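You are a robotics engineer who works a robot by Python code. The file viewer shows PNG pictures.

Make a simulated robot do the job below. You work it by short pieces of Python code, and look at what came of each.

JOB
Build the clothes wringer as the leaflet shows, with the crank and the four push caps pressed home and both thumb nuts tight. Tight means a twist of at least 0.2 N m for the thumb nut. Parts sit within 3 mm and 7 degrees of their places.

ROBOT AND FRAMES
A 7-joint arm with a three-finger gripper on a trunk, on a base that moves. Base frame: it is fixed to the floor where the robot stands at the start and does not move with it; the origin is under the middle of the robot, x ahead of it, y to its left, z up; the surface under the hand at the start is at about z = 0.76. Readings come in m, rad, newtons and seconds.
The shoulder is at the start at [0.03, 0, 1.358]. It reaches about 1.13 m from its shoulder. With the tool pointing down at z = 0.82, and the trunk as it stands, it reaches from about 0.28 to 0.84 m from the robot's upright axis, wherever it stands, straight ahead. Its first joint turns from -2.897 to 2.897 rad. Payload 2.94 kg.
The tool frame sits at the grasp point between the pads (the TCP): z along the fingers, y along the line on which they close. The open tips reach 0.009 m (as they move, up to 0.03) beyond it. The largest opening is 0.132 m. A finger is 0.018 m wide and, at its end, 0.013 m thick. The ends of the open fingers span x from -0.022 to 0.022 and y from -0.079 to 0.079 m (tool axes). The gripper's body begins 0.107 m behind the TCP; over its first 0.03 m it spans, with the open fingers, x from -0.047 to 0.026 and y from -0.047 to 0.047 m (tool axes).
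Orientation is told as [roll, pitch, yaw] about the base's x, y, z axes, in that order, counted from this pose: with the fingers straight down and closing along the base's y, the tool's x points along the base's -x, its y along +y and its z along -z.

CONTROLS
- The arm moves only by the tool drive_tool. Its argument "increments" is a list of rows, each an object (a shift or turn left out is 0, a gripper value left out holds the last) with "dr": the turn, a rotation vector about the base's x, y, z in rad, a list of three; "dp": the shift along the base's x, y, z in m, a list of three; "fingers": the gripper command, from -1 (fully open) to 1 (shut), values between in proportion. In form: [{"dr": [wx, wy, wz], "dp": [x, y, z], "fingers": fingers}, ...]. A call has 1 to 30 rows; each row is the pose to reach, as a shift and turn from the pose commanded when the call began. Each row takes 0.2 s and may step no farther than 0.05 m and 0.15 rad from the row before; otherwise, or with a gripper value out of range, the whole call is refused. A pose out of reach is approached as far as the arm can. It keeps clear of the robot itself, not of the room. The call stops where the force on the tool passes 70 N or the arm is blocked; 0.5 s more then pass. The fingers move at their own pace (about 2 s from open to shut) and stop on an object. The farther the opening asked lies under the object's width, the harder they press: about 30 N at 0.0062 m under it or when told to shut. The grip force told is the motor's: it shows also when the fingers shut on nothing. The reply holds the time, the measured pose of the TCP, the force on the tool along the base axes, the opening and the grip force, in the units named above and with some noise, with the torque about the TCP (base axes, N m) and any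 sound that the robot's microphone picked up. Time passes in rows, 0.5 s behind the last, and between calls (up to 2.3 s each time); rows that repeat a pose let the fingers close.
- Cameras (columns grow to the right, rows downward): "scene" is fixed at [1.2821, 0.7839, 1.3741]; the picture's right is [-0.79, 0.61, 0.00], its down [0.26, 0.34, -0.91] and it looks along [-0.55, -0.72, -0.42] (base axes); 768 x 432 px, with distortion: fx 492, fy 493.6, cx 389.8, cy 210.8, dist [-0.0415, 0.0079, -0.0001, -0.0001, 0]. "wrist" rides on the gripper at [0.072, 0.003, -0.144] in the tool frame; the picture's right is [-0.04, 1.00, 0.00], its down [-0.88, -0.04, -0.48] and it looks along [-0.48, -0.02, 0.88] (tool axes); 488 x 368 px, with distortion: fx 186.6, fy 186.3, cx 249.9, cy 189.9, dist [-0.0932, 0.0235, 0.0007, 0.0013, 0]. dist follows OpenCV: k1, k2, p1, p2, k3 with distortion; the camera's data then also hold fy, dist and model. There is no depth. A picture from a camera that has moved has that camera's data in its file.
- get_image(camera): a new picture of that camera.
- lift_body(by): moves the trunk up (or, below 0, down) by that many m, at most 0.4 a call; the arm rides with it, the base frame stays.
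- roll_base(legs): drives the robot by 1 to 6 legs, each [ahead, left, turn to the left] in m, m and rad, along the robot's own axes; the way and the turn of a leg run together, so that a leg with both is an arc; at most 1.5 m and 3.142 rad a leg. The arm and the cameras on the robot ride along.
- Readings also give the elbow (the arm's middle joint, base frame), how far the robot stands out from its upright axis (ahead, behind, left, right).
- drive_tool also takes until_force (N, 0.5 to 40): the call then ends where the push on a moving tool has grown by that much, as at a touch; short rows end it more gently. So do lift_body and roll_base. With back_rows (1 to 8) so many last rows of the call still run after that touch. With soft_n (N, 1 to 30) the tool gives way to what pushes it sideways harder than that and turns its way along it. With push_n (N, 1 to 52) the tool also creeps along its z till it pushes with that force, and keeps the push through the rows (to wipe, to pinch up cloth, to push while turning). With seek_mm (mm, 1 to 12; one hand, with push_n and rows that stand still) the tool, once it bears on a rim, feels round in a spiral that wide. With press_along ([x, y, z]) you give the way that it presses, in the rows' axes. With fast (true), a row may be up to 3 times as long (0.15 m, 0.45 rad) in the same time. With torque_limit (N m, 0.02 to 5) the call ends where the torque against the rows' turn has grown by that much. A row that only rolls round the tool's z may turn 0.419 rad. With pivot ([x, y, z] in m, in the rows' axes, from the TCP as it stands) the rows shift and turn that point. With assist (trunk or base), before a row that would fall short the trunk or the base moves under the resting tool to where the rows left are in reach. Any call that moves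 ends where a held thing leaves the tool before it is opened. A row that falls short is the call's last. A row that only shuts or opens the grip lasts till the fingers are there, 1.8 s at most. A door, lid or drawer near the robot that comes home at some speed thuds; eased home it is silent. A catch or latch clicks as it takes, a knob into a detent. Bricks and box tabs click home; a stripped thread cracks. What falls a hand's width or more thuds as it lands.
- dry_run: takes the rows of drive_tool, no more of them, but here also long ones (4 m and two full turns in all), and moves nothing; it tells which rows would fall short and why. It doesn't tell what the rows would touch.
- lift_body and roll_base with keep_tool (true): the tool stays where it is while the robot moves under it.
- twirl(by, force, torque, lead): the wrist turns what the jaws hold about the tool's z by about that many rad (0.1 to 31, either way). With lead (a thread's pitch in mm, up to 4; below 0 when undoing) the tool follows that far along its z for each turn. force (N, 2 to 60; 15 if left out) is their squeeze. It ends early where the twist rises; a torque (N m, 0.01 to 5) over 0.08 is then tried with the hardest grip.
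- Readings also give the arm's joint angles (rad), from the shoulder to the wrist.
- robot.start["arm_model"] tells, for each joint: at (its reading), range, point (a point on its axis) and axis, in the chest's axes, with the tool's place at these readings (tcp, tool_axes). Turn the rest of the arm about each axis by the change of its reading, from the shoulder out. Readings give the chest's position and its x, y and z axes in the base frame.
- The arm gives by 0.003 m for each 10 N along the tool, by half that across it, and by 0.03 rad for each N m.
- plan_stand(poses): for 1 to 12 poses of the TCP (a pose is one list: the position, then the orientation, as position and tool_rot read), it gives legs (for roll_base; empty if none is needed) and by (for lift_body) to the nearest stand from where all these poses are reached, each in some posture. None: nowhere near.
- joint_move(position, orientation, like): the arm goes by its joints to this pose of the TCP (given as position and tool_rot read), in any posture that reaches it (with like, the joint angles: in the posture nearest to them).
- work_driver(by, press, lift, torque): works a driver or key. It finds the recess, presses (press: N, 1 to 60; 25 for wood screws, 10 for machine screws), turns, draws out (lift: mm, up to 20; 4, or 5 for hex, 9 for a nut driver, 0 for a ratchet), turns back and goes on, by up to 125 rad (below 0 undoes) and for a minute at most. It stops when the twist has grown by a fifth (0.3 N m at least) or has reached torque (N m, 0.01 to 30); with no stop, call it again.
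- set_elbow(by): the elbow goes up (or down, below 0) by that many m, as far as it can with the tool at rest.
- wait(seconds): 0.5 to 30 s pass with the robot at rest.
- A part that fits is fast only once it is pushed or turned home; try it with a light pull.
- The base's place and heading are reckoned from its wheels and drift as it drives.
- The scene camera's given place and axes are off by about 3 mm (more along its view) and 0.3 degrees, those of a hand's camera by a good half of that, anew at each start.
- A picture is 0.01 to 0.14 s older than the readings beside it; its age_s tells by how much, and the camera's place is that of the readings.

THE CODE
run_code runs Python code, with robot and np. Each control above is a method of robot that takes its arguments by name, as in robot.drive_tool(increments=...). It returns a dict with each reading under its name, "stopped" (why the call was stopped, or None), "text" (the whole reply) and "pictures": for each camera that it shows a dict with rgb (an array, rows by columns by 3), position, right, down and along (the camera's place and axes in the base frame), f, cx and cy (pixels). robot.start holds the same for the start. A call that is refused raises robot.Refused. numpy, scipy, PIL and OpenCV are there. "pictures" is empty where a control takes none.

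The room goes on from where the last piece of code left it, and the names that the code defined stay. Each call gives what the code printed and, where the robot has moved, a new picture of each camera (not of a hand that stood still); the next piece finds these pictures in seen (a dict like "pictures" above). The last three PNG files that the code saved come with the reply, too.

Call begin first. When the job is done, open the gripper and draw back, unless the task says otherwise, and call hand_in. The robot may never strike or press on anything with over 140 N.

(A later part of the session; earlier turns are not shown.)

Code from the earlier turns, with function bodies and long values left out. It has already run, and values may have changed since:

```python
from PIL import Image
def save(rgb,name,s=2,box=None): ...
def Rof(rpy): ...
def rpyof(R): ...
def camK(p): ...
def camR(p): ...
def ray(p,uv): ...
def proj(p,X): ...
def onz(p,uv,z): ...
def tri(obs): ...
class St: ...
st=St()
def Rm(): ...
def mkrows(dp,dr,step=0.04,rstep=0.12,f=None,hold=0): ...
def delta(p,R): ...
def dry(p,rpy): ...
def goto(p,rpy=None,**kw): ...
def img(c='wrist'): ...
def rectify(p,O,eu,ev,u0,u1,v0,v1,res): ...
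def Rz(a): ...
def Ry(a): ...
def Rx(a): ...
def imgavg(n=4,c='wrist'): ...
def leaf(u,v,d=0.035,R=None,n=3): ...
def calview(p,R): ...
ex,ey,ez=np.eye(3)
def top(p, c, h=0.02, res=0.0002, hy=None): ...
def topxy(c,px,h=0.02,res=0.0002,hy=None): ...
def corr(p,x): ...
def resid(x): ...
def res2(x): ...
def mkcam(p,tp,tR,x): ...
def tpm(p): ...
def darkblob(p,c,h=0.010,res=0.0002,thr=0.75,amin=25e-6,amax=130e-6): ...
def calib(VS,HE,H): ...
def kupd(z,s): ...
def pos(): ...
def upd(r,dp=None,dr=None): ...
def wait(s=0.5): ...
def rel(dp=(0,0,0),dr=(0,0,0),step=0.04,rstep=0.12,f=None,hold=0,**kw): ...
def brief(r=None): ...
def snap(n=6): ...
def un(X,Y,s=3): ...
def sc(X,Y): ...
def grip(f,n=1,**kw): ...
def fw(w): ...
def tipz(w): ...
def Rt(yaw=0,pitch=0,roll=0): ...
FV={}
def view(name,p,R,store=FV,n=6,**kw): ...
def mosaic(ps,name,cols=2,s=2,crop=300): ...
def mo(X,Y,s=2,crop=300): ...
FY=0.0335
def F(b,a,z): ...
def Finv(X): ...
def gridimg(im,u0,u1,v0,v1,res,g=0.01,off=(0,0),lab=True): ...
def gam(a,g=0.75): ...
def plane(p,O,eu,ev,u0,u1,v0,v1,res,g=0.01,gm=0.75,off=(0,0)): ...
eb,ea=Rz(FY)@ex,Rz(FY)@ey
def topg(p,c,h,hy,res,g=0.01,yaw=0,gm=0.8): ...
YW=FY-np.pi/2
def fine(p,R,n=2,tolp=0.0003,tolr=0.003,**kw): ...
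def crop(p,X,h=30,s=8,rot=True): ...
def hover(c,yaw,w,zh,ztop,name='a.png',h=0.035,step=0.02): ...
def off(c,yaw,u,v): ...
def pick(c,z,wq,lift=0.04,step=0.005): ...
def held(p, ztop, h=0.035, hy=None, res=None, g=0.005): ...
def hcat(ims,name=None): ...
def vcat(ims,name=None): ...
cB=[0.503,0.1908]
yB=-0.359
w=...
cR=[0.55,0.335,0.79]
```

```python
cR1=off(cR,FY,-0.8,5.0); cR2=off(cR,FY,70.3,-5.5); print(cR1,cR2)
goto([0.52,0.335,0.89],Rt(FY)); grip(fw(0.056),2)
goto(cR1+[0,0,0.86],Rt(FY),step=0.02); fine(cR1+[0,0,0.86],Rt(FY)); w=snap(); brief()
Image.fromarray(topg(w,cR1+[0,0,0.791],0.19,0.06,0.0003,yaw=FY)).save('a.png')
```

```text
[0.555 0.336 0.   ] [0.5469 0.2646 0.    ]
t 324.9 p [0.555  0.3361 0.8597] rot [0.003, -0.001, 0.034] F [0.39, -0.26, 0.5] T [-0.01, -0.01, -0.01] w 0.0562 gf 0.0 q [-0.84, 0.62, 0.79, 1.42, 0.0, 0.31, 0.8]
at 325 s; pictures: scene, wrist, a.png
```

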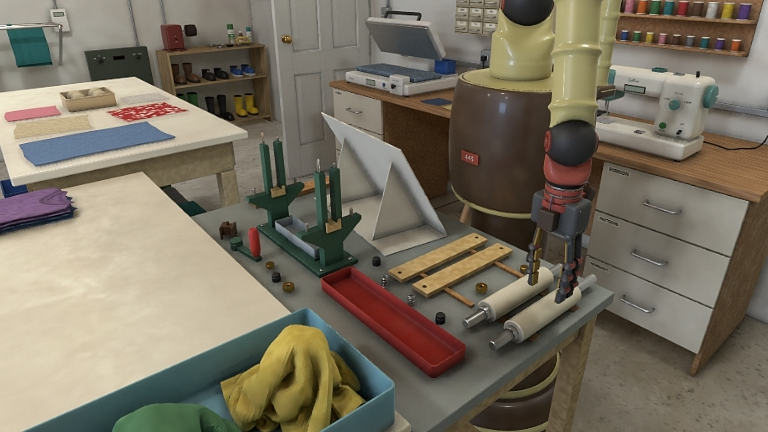

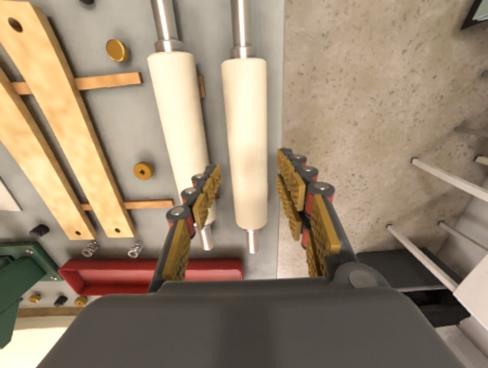

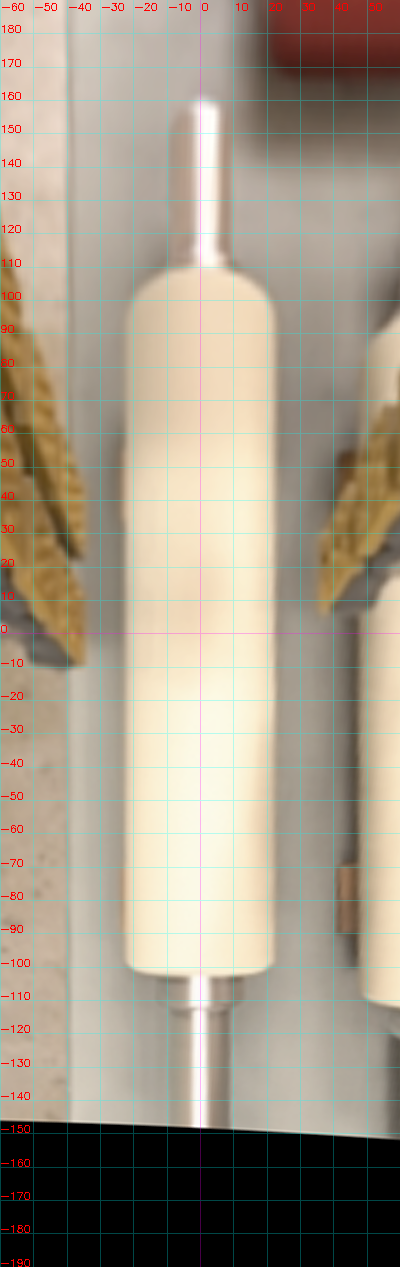

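```python
w=pick(cR1,0.810,0.036,lift=0.05)
Wr1=w
Image.fromarray(held(w,0.791,h=0.19,hy=0.05,res=0.0003,g=0.01)).save('a.png')
```

```text
t 327.3 p [0.5552 0.3362 0.8097] rot [0.001, -0.001, 0.034] F [0.1, -0.3, -0.1] T [0.02, -0.02, -0.01] w 0.0562 gf 0.1 q [-0.84, 0.73, 0.8, 1.34, 0.0, 0.26, 0.8]
t 329.1 p [0.5551 0.3365 0.8097] rot [0.001, 0.001, 0.034] F [-0.24, 0.38, 0.26] T [0.14, 0.4, 0.09] w 0.0459 gf 27.7 q [-0.84, 0.73, 0.8, 1.34, 0.0, 0.26, 0.8]
t 330.7 p [0.5551 0.3366 0.8601] rot [-0.002, -0.003, 0.035] F [-0.52, -0.12, -8.85] T [0.01, -0.02, -0.05] w 0.0459 gf 27.6 q [-0.84, 0.61, 0.79, 1.42, 0.0, 0.31, 0.81]
at 331 s; pictures: scene, wrist, a.png
```

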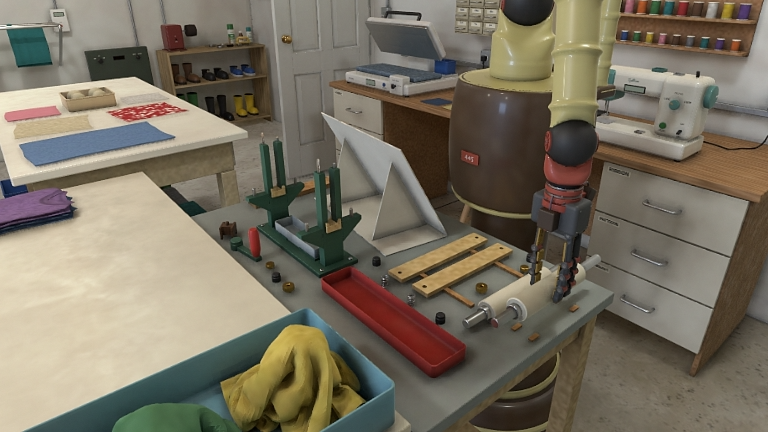

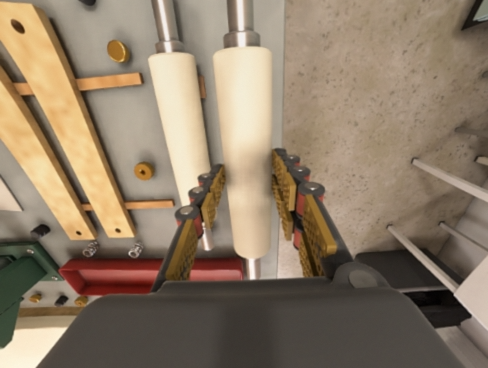

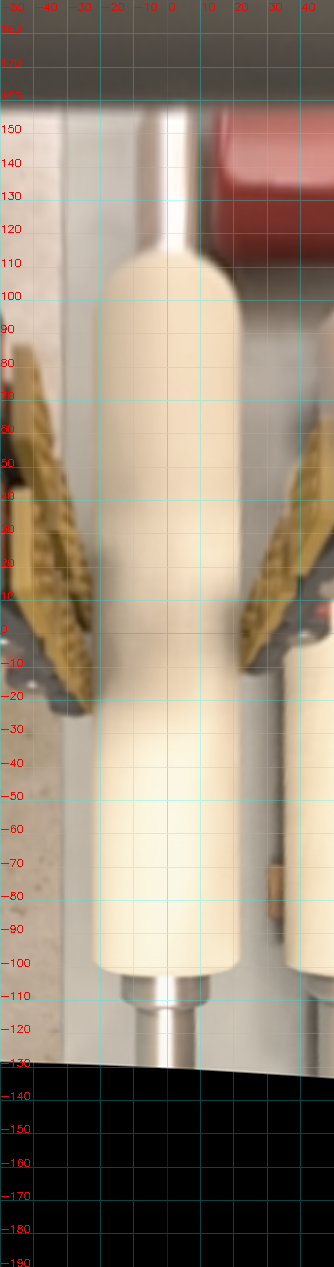

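```python
rel([0,0,-0.04],step=0.008,hold=1); rel([0,0,-0.012],step=0.001,until_force=7); brief()
grip(fw(0.056),3); brief()
w=snap(); Image.fromarray(topg(w,cR1+[0,0,0.7835],0.14,0.05,0.0002,yaw=FY)).save('a.png')
```

```text
t 334.7 p [0.5533 0.337  0.81  ] rot [0.0, -0.001, 0.035] F [0.2, -1.9, -5.2] T [-0.08, -0.39, -0.18] w 0.0459 gf 27.5 q [-0.84, 0.72, 0.8, 1.35, 0.0, 0.26, 0.8]
t 336.3 p [0.5544 0.3371 0.8101] rot [0.001, 0.002, 0.033] F [-0.5, 0.06, -1.59] T [-0.03, 0.02, 0.02] w 0.0552 gf 0.0 q [-0.84, 0.73, 0.8, 1.34, 0.0, 0.27, 0.8]
at 336 s; pictures: scene, wrist, a.png
```

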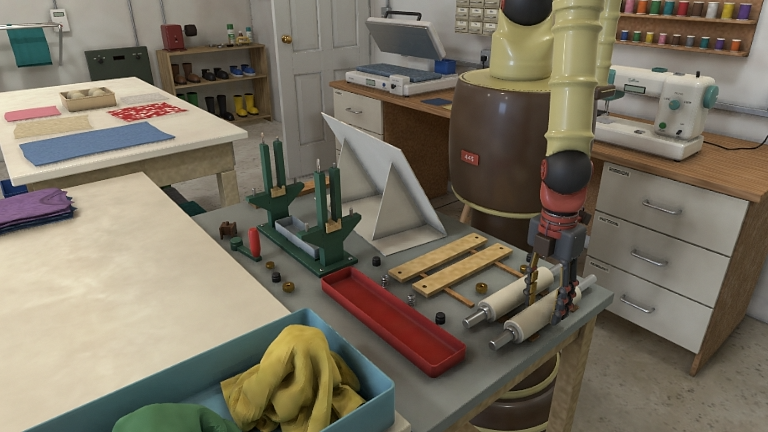

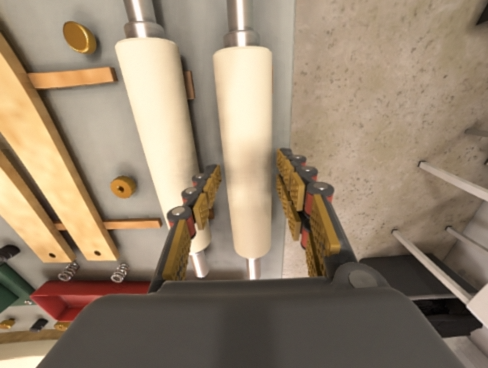

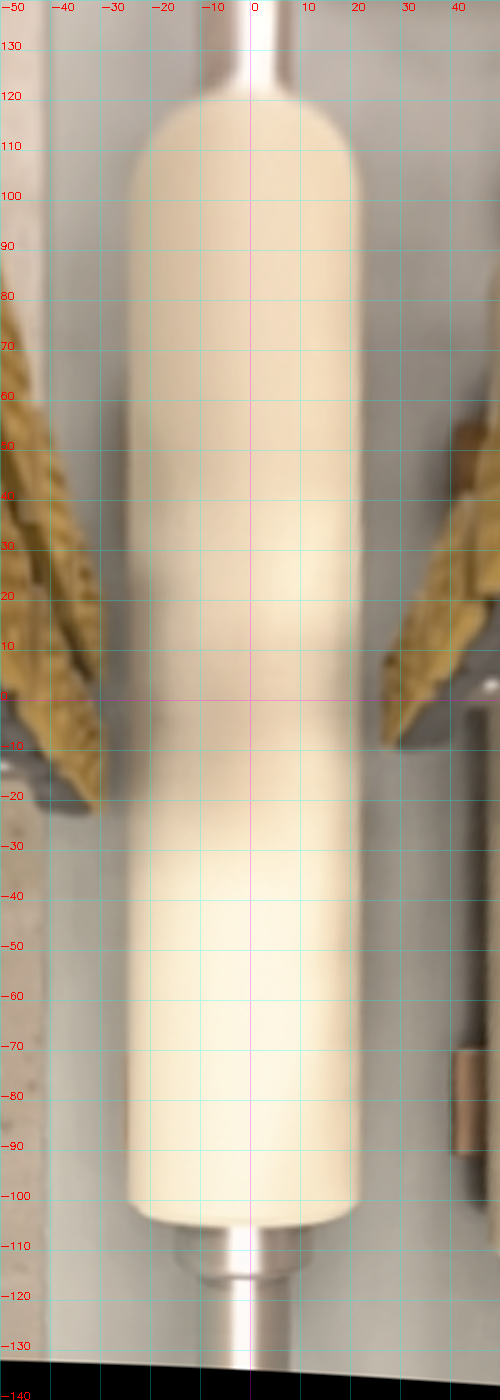

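```python
w=pick(pos(),0.7985,0.036,lift=0.06,step=0.003)
Wr1=w
if w is not None:
    h1=held(w,0.7835,h=0.14,hy=0.05,res=0.0002,g=0.01)
    Image.fromarray(h1).save('a.png')
    goto([0.62,0.30,1.0],step=0.025); goto([0.72,0.2,1.11],step=0.025)
    goto([0.78,0.0,1.11],Rt(FY+np.pi/2),step=0.025,rstep=0.1); goto(F(0,0,1.11),Rt(FY+np.pi/2),step=0.025); 
    fine(F(0,0,1.07),Rt(FY+np.pi/2),step=0.015); w=snap(); brief()
    vcat([topg(w,F(0,0,1.002),0.04,0.2,0.00025,yaw=FY),topg(w,F(0,0,pos()[2]+0.7835-st.zg),0.04,0.2,0.00025,yaw=FY)],'b.png')
```

```text
t 337.5 p [0.5544 0.3371 0.7976] rot [0.005, -0.002, 0.033] F [0.1, -0.5, -0.1] T [-0.02, 0.04, 0.0] w 0.0552 gf 0.0 q [-0.84, 0.76, 0.8, 1.32, 0.0, 0.25, 0.8]
t 339.1 p [0.5543 0.3369 0.7973] rot [0.005, -0.002, 0.033] F [-0.21, 0.15, 0.21] T [0.07, 0.26, 0.1] w 0.0453 gf 24.5 q [-0.84, 0.76, 0.8, 1.32, 0.01, 0.25, 0.8]
t 340.8 p [0.5553 0.3365 0.8566] rot [0.005, -0.002, 0.033] F [-0.05, 0.03, -8.72] T [0.0, -0.06, 0.01] w 0.0453 gf 24.7 q [-0.84, 0.62, 0.79, 1.42, 0.0, 0.3, 0.8]
t 353.2 p [ 0.7784 -0.2301  1.0702] rot [-0.001, 0.002, 1.599] F [0.23, -0.04, -9.35] T [0.02, 0.01, -0.02] w 0.0453 gf 24.3 q [0.28, 0.39, 0.59, 1.45, 0.0, 0.7, -1.89]
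at 353 s; pictures: scene, wrist, a.png, b.png
```

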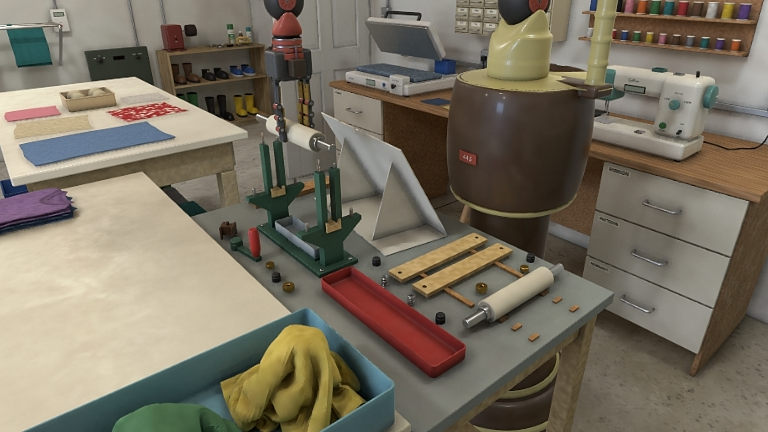

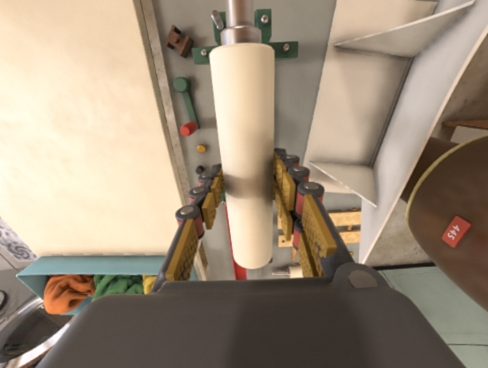

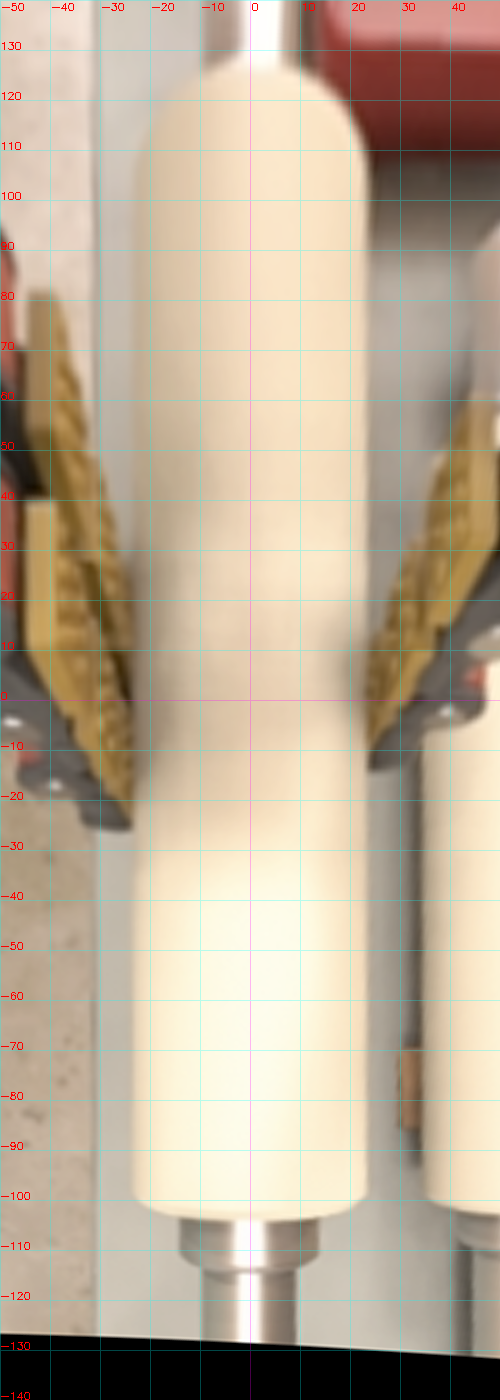

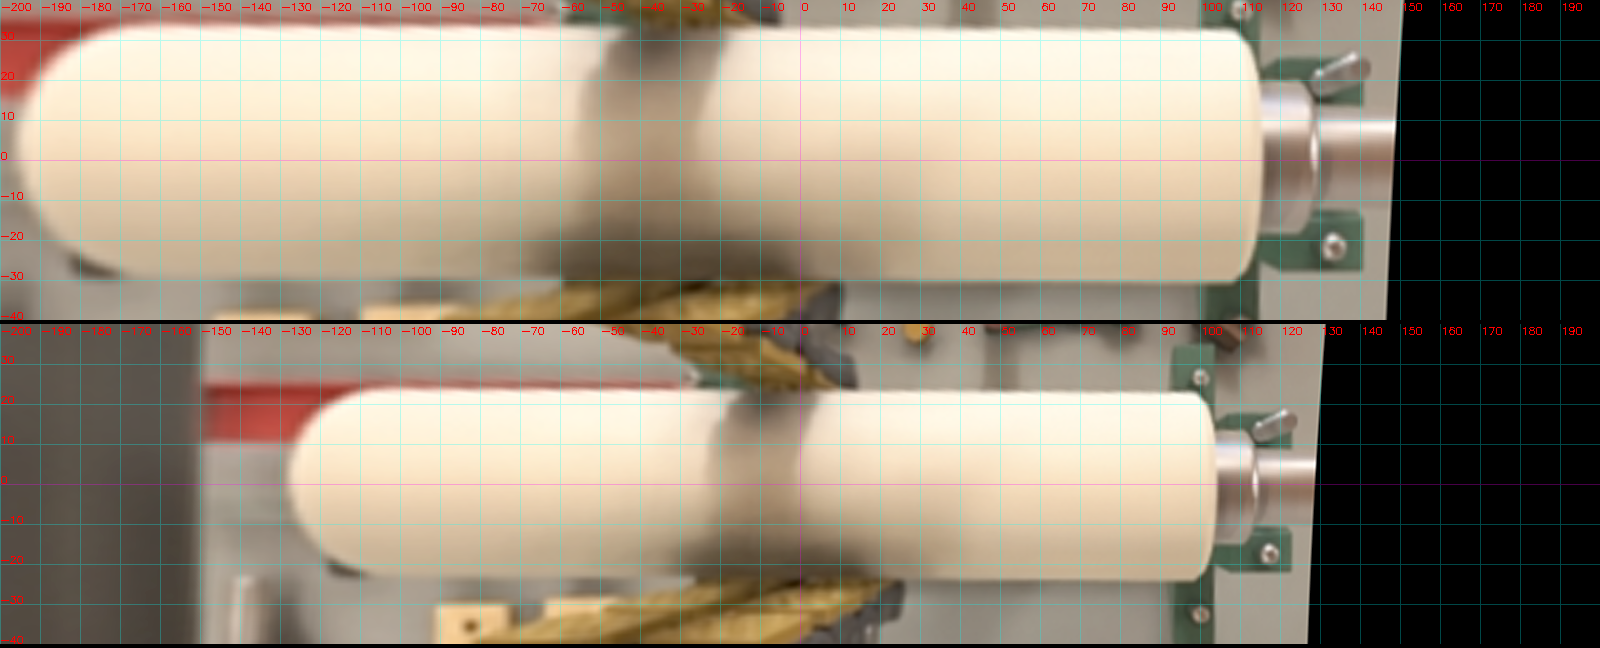

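```python
rel(-0.0012*ea-0.0008*eb,[0,0,0.006],hold=2); brief()
rel([0,0,1.0-pos()[2]],step=0.004,until_force=4); brief()
if not st.r['stopped']:
    rel([0,0,0.918-pos()[2]],step=0.005,until_force=4,hold=2); brief()
w=snap(); s_=imgavg(8,'scene')
vcat([topg(w,F(0,-0.1,0.884),0.04,0.06,0.0001,g=0.005,yaw=FY),hcat([crop(s_,F(0,0.12,0.89),35,8,False),crop(s_,F(0,-0.12,0.89),35,8,False)])],'a.png')
```

```text
t 353.9 p [ 0.7777 -0.2313  1.0699] rot [0.001, -0.002, 1.608] F [-0.19, -0.22, -9.58] T [0.02, -0.02, -0.01] w 0.0453 gf 24.8 q [0.29, 0.39, 0.59, 1.44, 0.0, 0.7, -1.91]
t 358.0 p [ 0.7778 -0.2315  0.9996] rot [0.001, -0.002, 1.608] F [0.3, 1.1, -8.8] T [0.02, 0.0, -0.03] w 0.0453 gf 24.7 q [0.29, 0.49, 0.64, 1.4, 0.0, 0.6, -1.91]
t 362.1 p [ 0.7776 -0.2317  0.9172] rot [0.001, -0.002, 1.608] F [-0.04, -0.12, -9.8] T [0.02, -0.01, 0.01] w 0.0453 gf 24.7 q [0.29, 0.63, 0.67, 1.33, 0.01, 0.5, -1.91]
at 362 s; pictures: scene, wrist, a.png
```

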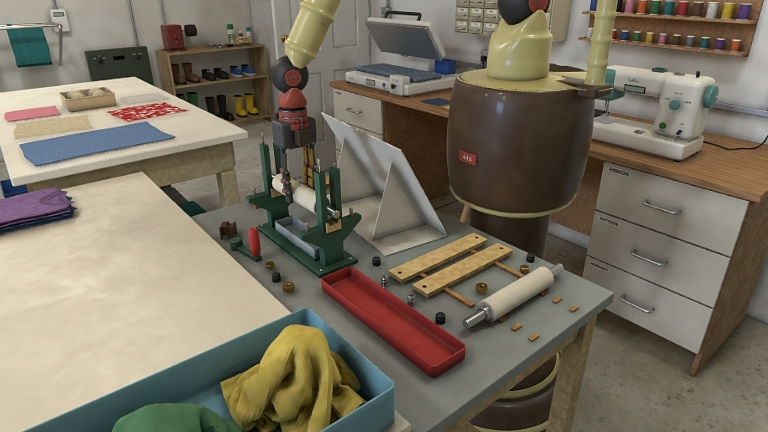

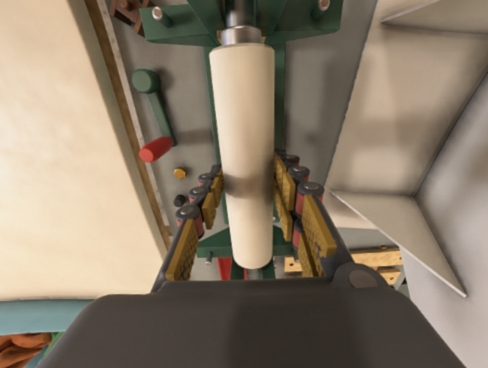

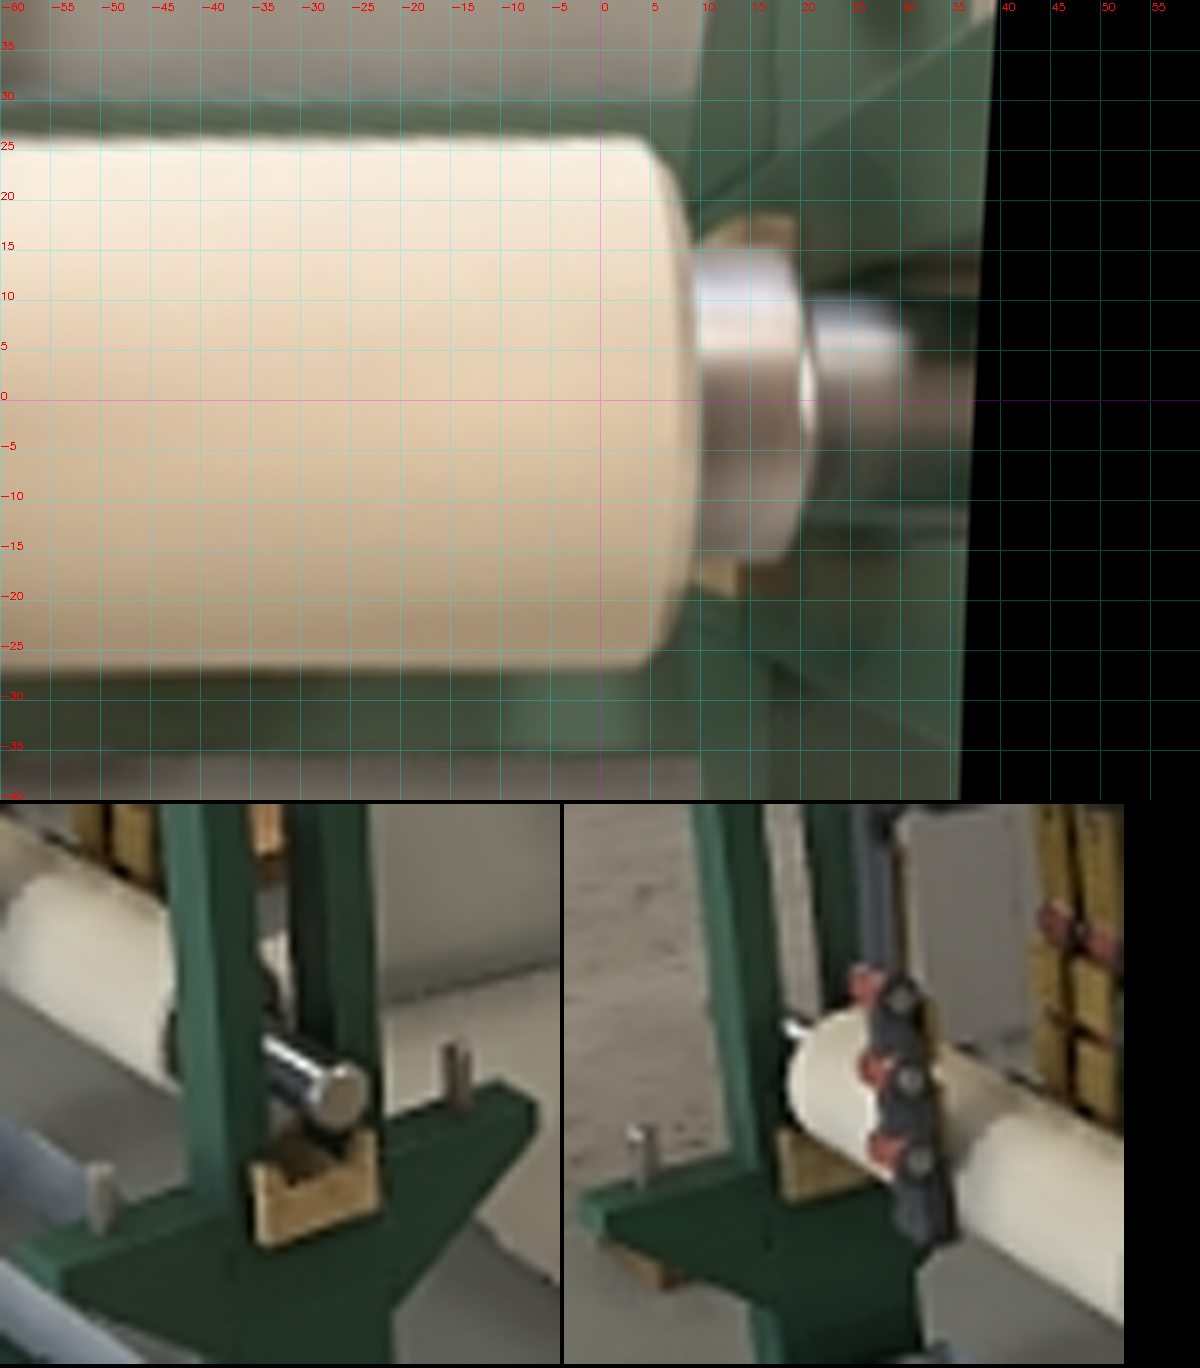

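```python
rel(0.0003*ea+[0,0,-0.024],step=0.001,until_force=7); brief(); wait(0.6); brief()
w=snap(); s_=imgavg(8,'scene')
vcat([topg(w,F(0,-0.1,0.884),0.04,0.06,0.0001,g=0.005,yaw=FY),hcat([crop(s_,F(0,0.12,0.89),35,8,False),crop(s_,F(0,-0.12,0.89),35,8,False)])],'a.png')
```

```text
>> stopped in row 24: the force on the tool changed by as much as was asked; the commanded pose now lies on the row's line, as far along as the tool got
t 367.4 p [ 0.7772 -0.2317  0.9008] rot [0.001, 0.0, 1.608] F [-0.6, 1.0, -6.1] T [0.0, 0.02, -0.01] w 0.0453 gf 25.3 q [0.29, 0.67, 0.68, 1.31, 0.0, 0.48, -1.9]
t 368.0 p [ 0.7772 -0.2317  0.9008] rot [0.001, 0.0, 1.608] F [-0.14, 0.02, -5.97] T [-0.01, 0.02, -0.02] w 0.0453 gf 24.7 q [0.29, 0.67, 0.68, 1.31, 0.0, 0.48, -1.9]
at 368 s; pictures: scene, wrist, a.png
```

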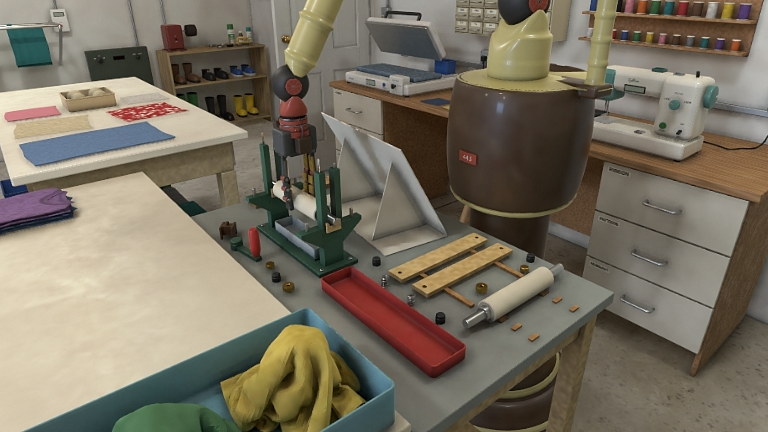

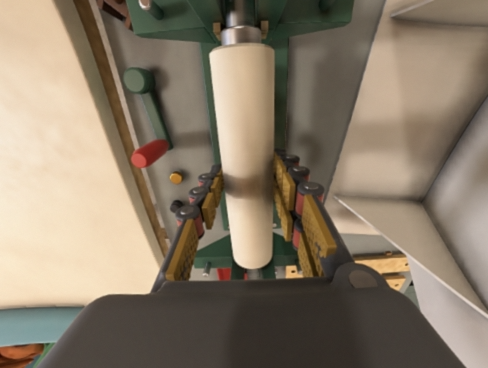

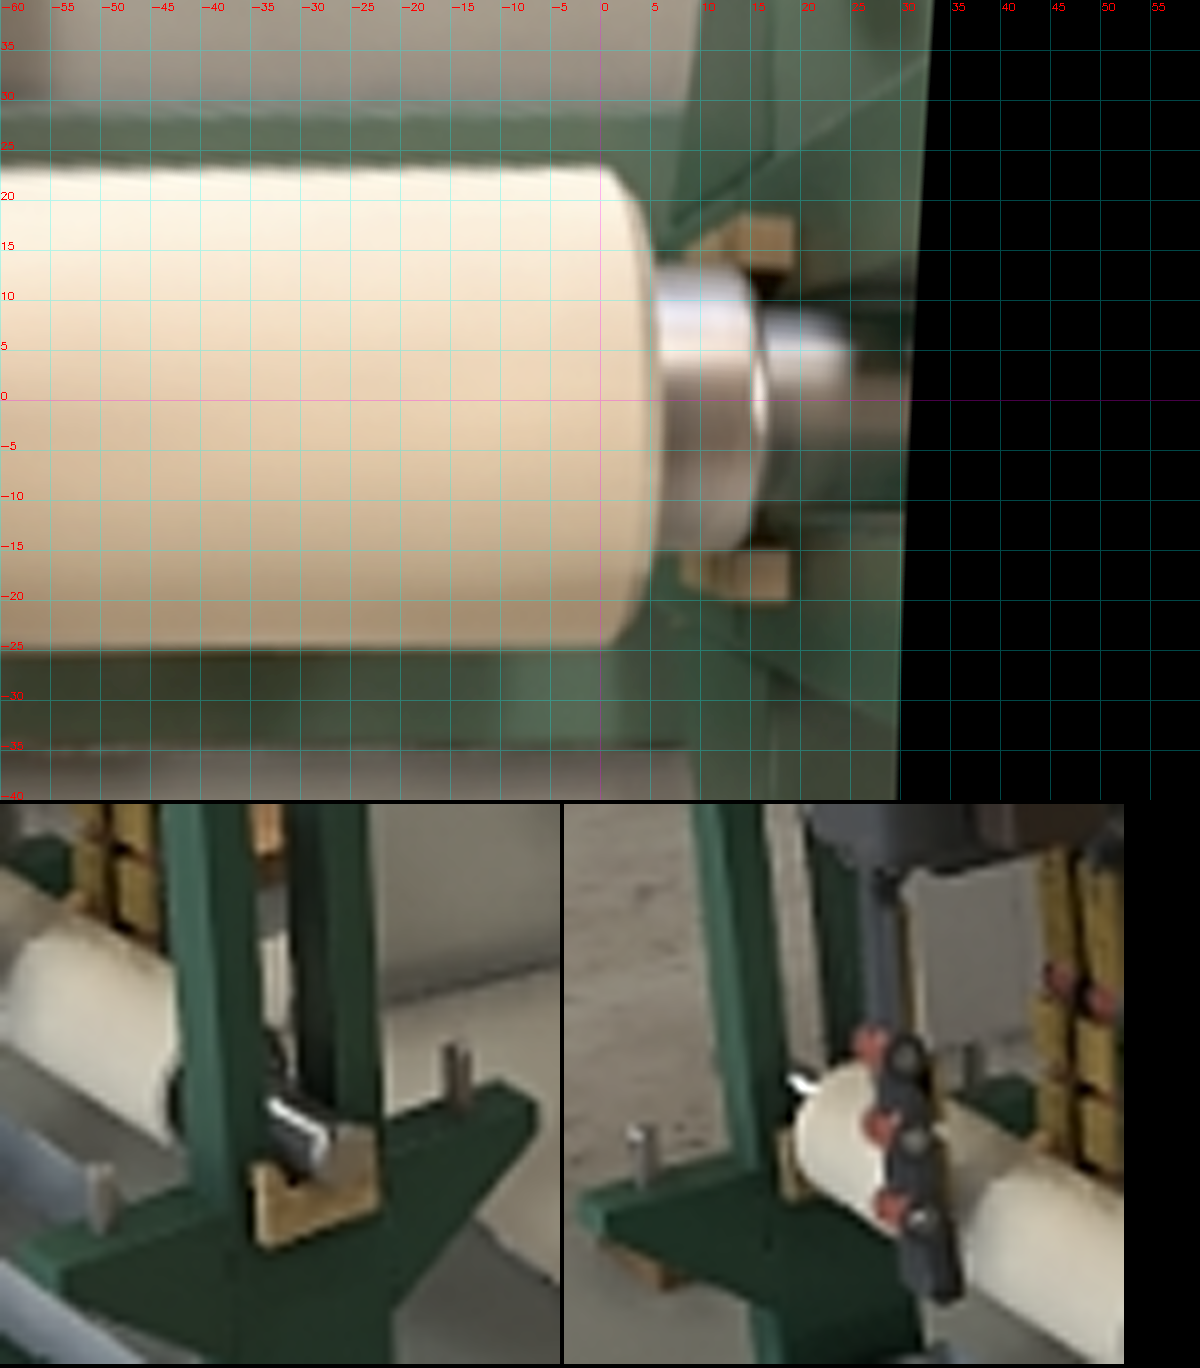

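```python
rel([0,0,-0.001],hold=3); brief()
grip(fw(0.062),3); brief(); rel([0,0,0.17],step=0.025); grip(-1,2)
view('d0',F(0.071,0.115,1.06),Rt(FY)); view('d1',F(0.071,-0.15,1.06),Rt(FY))
vcat([topg(FV['d0'],F(0,0.1,0.887),0.04,0.1,0.00015,g=0.01,yaw=FY),topg(FV['d1'],F(0,-0.1,0.887),0.04,0.1,0.00015,g=0.01,yaw=FY)],'a.png')
```

```text
t 368.9 p [ 0.7774 -0.2318  0.8998] rot [0.001, 0.0, 1.608] F [-0.31, 0.22, -7.16] T [-0.03, 0.03, 0.02] w 0.0453 gf 24.7 q [0.29, 0.67, 0.68, 1.31, 0.0, 0.48, -1.9]
t 370.1 p [ 0.7775 -0.2314  0.8993] rot [0.001, 0.0, 1.608] F [-0.12, -0.18, -1.33] T [-0.01, -0.01, 0.0] w 0.0619 gf 0.0 q [0.29, 0.67, 0.68, 1.3, 0.0, 0.48, -1.9]
t 378.2 p [ 0.8457 -0.1128  1.0605] rot [0.002, -0.001, 0.035] F [0.11, 0.0, -0.23] T [0.01, 0.02, -0.03] w 0.1315 gf 0.0 q [0.08, 0.51, 0.55, 1.32, 0.0, 0.76, -0.12]
t 381.2 p [ 0.8543 -0.3784  1.0588] rot [0.003, -0.001, 0.035] F [0.14, -0.34, 0.16] T [0.02, 0.0, 0.04] w 0.132 gf 0.0 q [0.45, 0.72, 0.44, 1.08, 0.0, 0.9, -0.49]
at 381 s; pictures: scene, wrist, a.png
```

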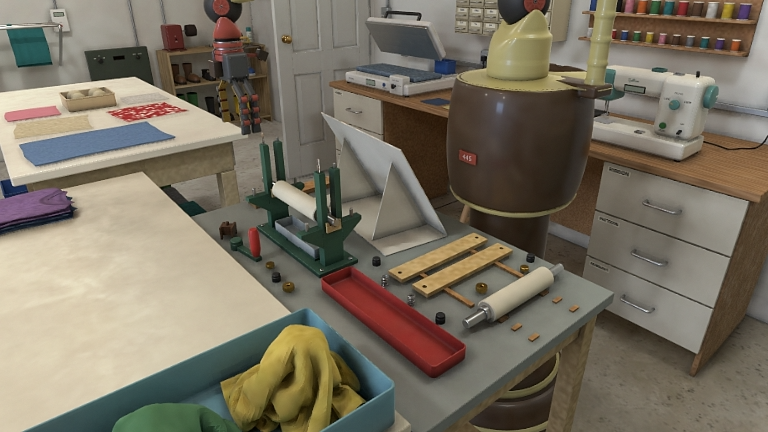

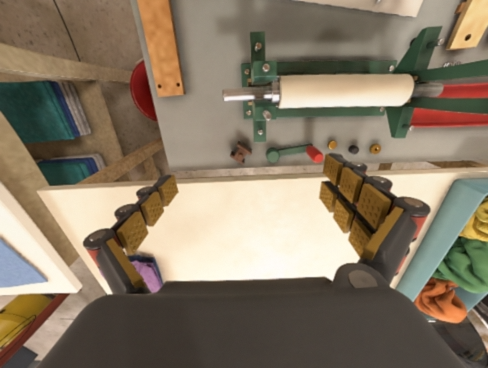

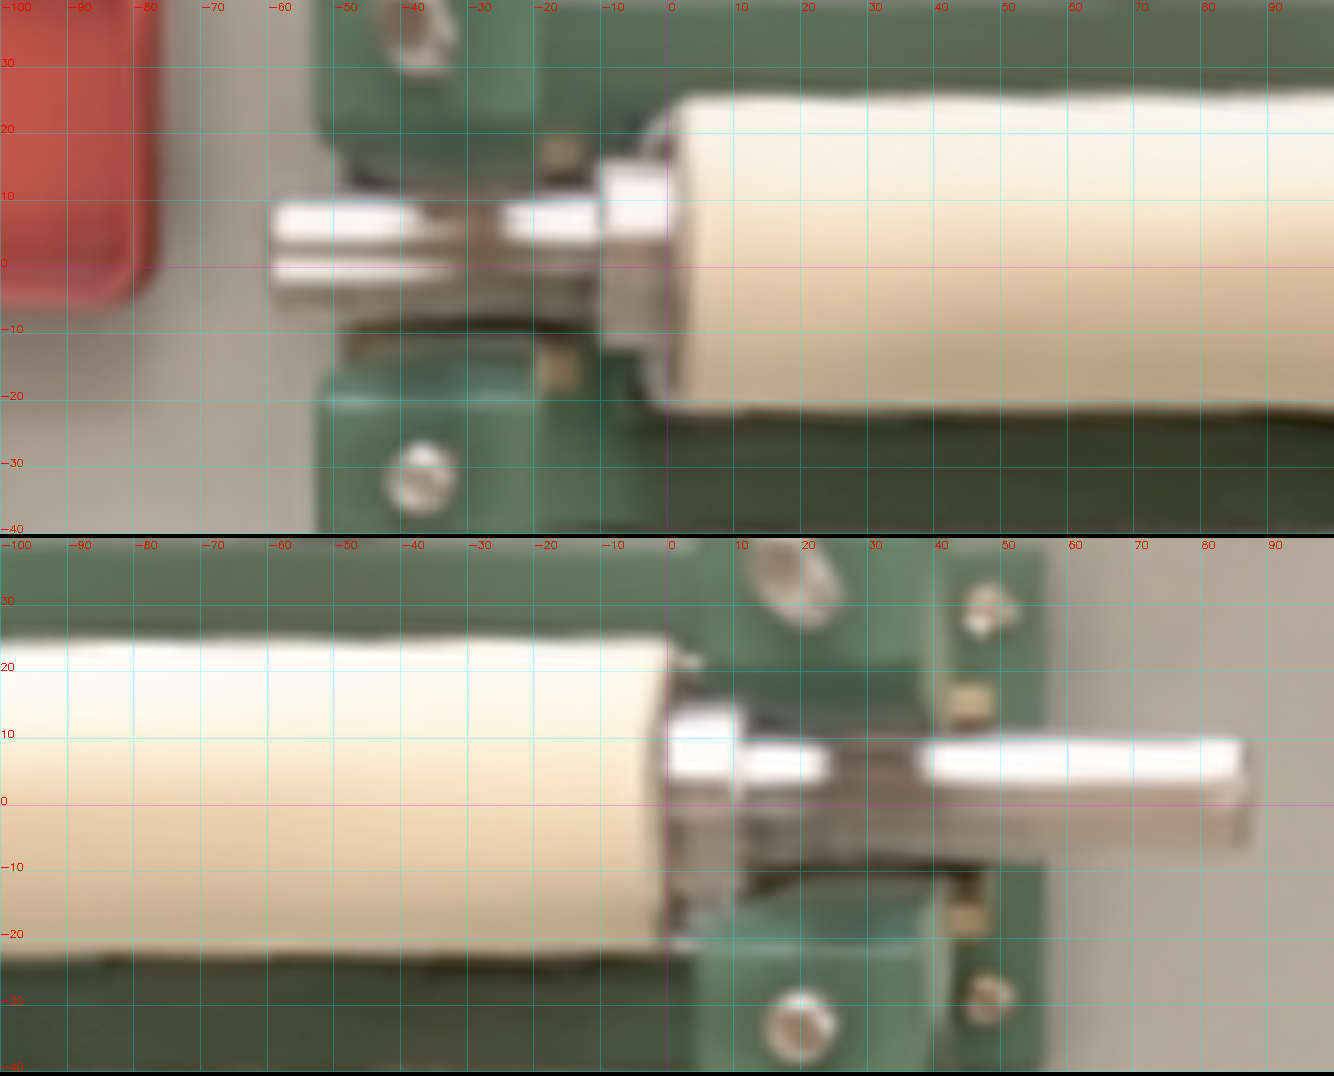

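```python
goto([0.90,-0.36,1.06],Rt(YW),f=fw(0.1))
grip(fw(0.05),2)
view('k0',[0.915,-0.30,0.93],Rt(YW))
view('k1',[0.915,-0.385,0.89],Rt(YW))
mosaic([FV[k] for k in ['k0','k1']],'a.png')
vcat([topg(FV[k],[0.915,-0.33,0.78],0.04,0.13,0.0002,g=0.01,yaw=0) for k in ['k0','k1','d1']],'b.png')
```

```text
t 387.6 p [ 0.9149 -0.2992  0.9304] rot [-0.002, -0.004, -1.532] F [0.1, 0.04, -0.41] T [0.04, 0.0, -0.01] w 0.0501 gf 0.0 q [0.32, 0.98, 0.42, 0.91, -0.0, 0.82, 1.21]
t 389.1 p [ 0.9149 -0.3855  0.889 ] rot [0.002, 0.001, -1.542] F [0.3, -0.53, 0.13] T [-0.02, -0.01, 0.02] w 0.0501 gf 0.1 q [0.42, 1.17, 0.34, 0.75, 0.0, 0.87, 1.11]
at 389 s; pictures: scene, wrist, a.png, b.png
```

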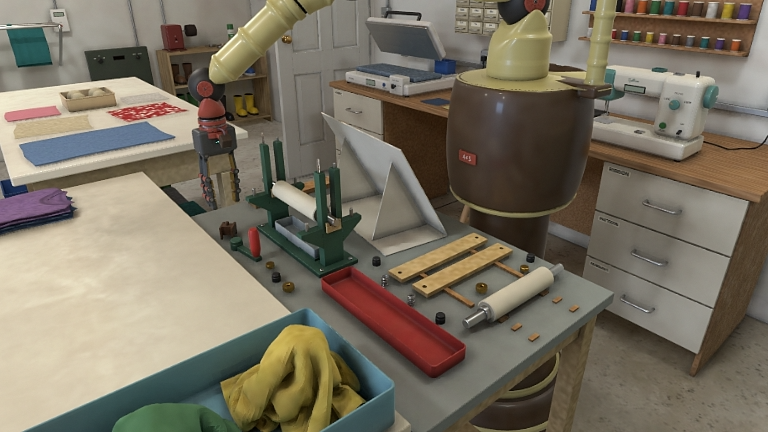

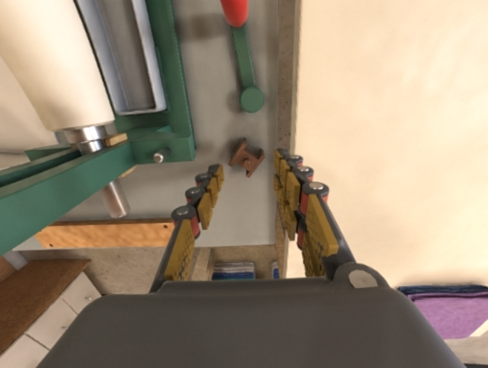

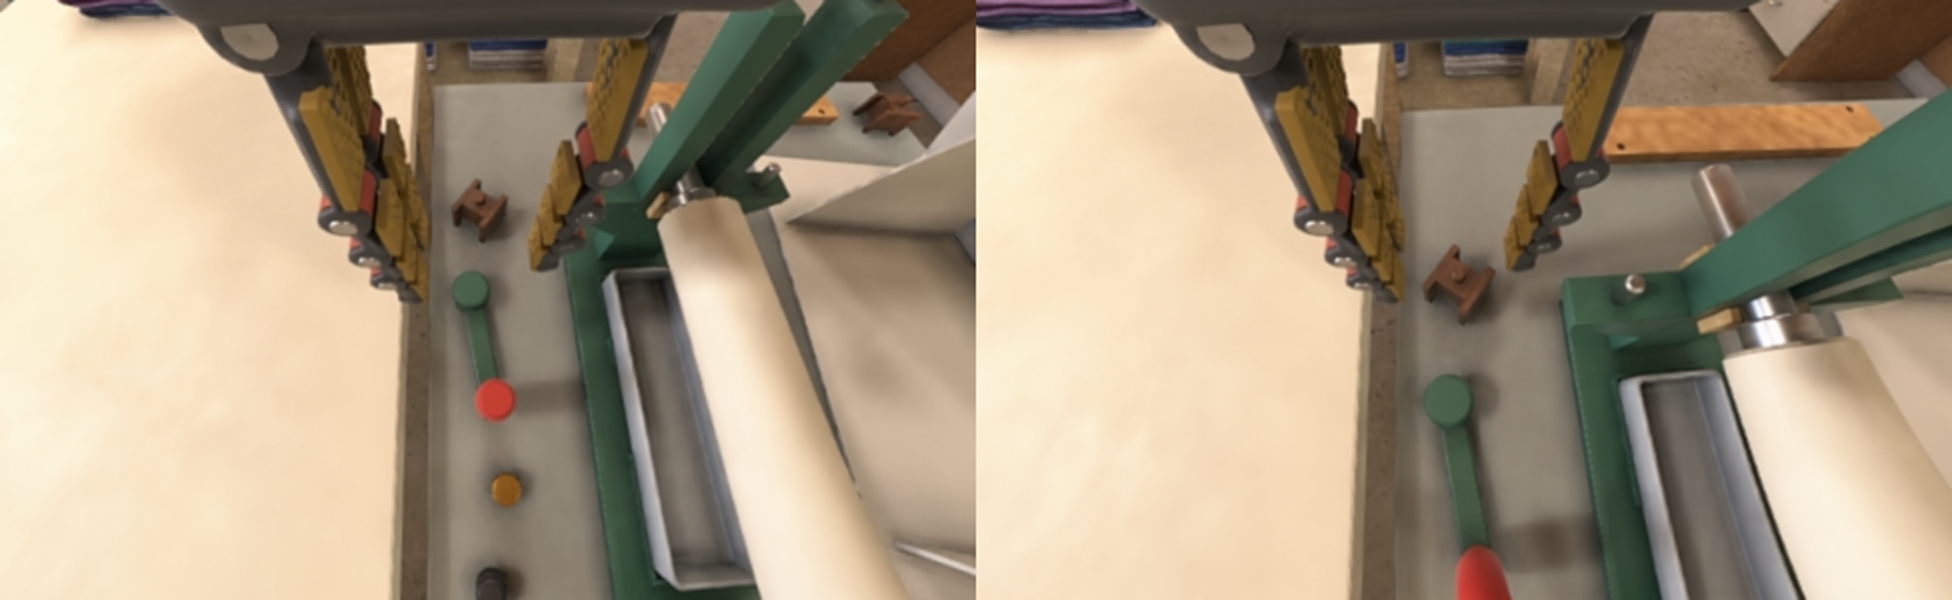

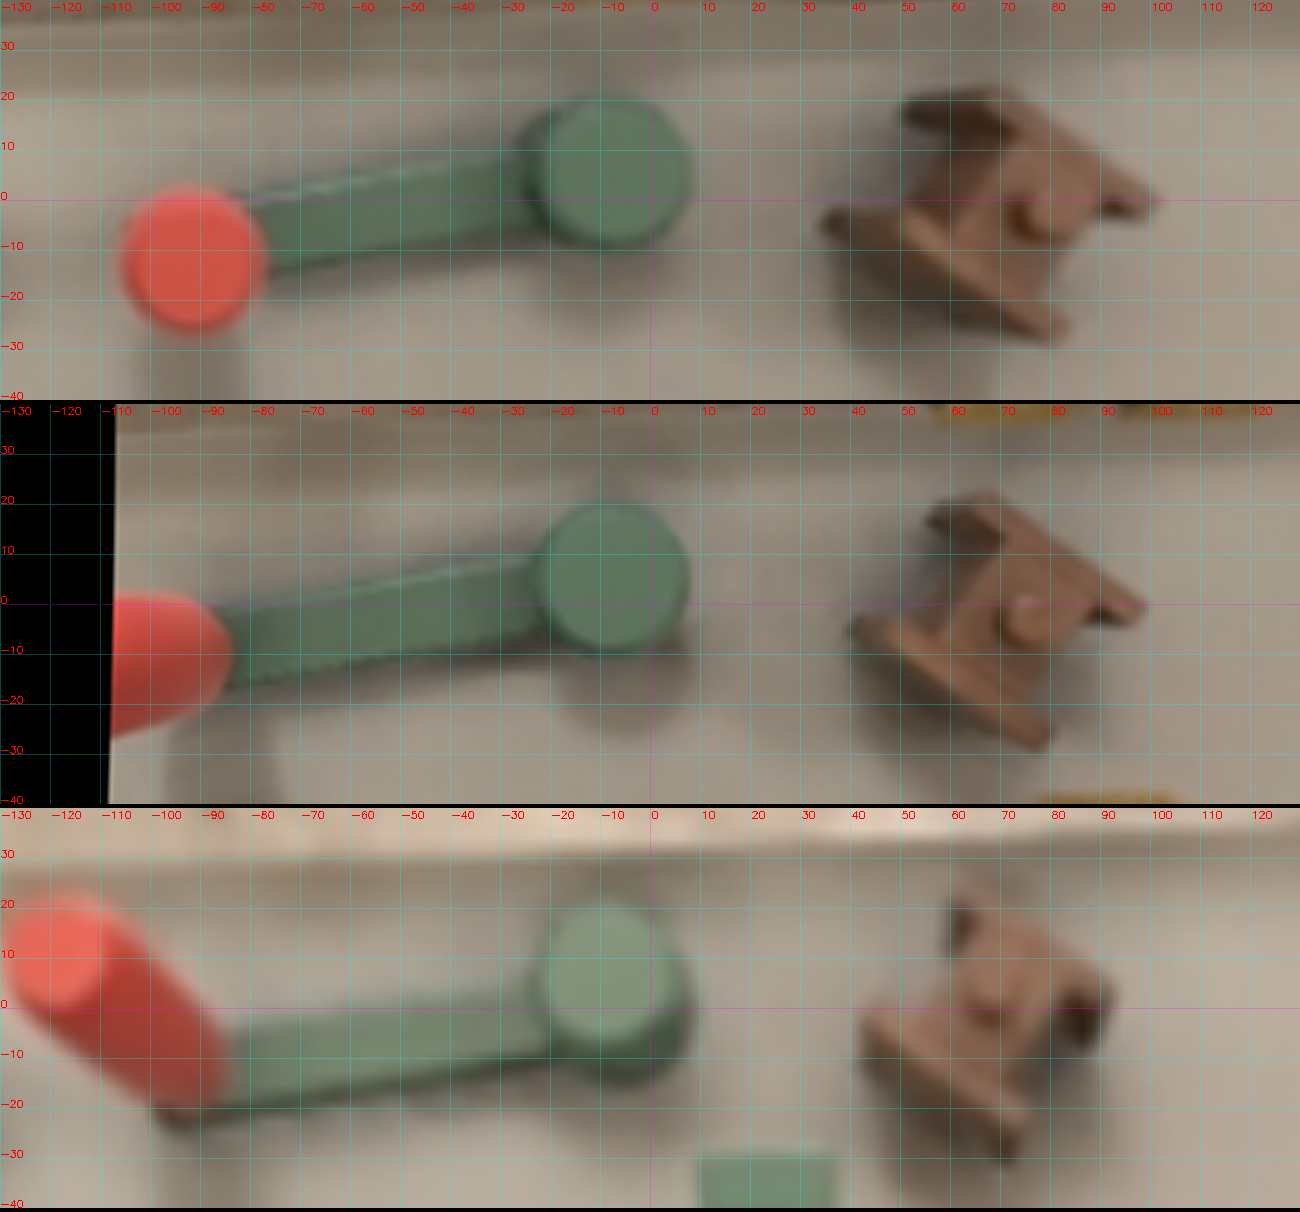

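```python
def ob(k,c,u,v,yaw=0):
    X=off(c,yaw,u,v)+[0,0,c[2]]; return (FV[k],proj(FV[k],X)[0])
c_=[0.915,-0.33,0.78]
print('hub',tri([ob('k0',c_,-7.3,5.5),ob('k1',c_,-7.7,5.5),ob('d1',c_,-8.5,7),(FV['R3'],mo(1605,882)),(FV['R2'],mo(617,947))]))
print('handle',tri([ob('k0',c_,-91.5,-12),ob('d1',c_,-119,11.5)]))
print('dark spigot',tri([ob('k0',c_,79.5,-2.5),ob('k1',c_,76.5,-2.5),ob('d1',c_,68,3.5)]))
hcat([crop(FV['R3'],[0.915,-0.30,0.79],45,8),crop(FV['R2'],[0.915,-0.30,0.79],36,10)],'a.png')
hub=np.array([0.9205,-0.3225,0]); dh=np.array([-0.0165,0.0835,0]); dh/=np.linalg.norm(dh)
hcat([plane(W,hub,-dh,ez,-0.11,0.03,0.75,0.86,0.0002) for W in [imgavg(8,'scene'),FV['M0']]],'b.png')
```

```text
hub (array([ 0.9204, -0.322 ,  0.7809]), [[-0.1, -0.2], [-0.1, -0.2], [-0.1, -0.5], [-0.8, 0.4], [0.0, -0.2]])
handle (array([ 0.9056, -0.2358,  0.8427]), [[-0.3, -0.3], [-0.2, 0.2]])
dark spigot (array([ 0.9126, -0.3978,  0.7999]), [[-0.1, 0.3], [-0.2, -1.0], [-0.4, 0.2]])
at 389 s; pictures: a.png, b.png
```

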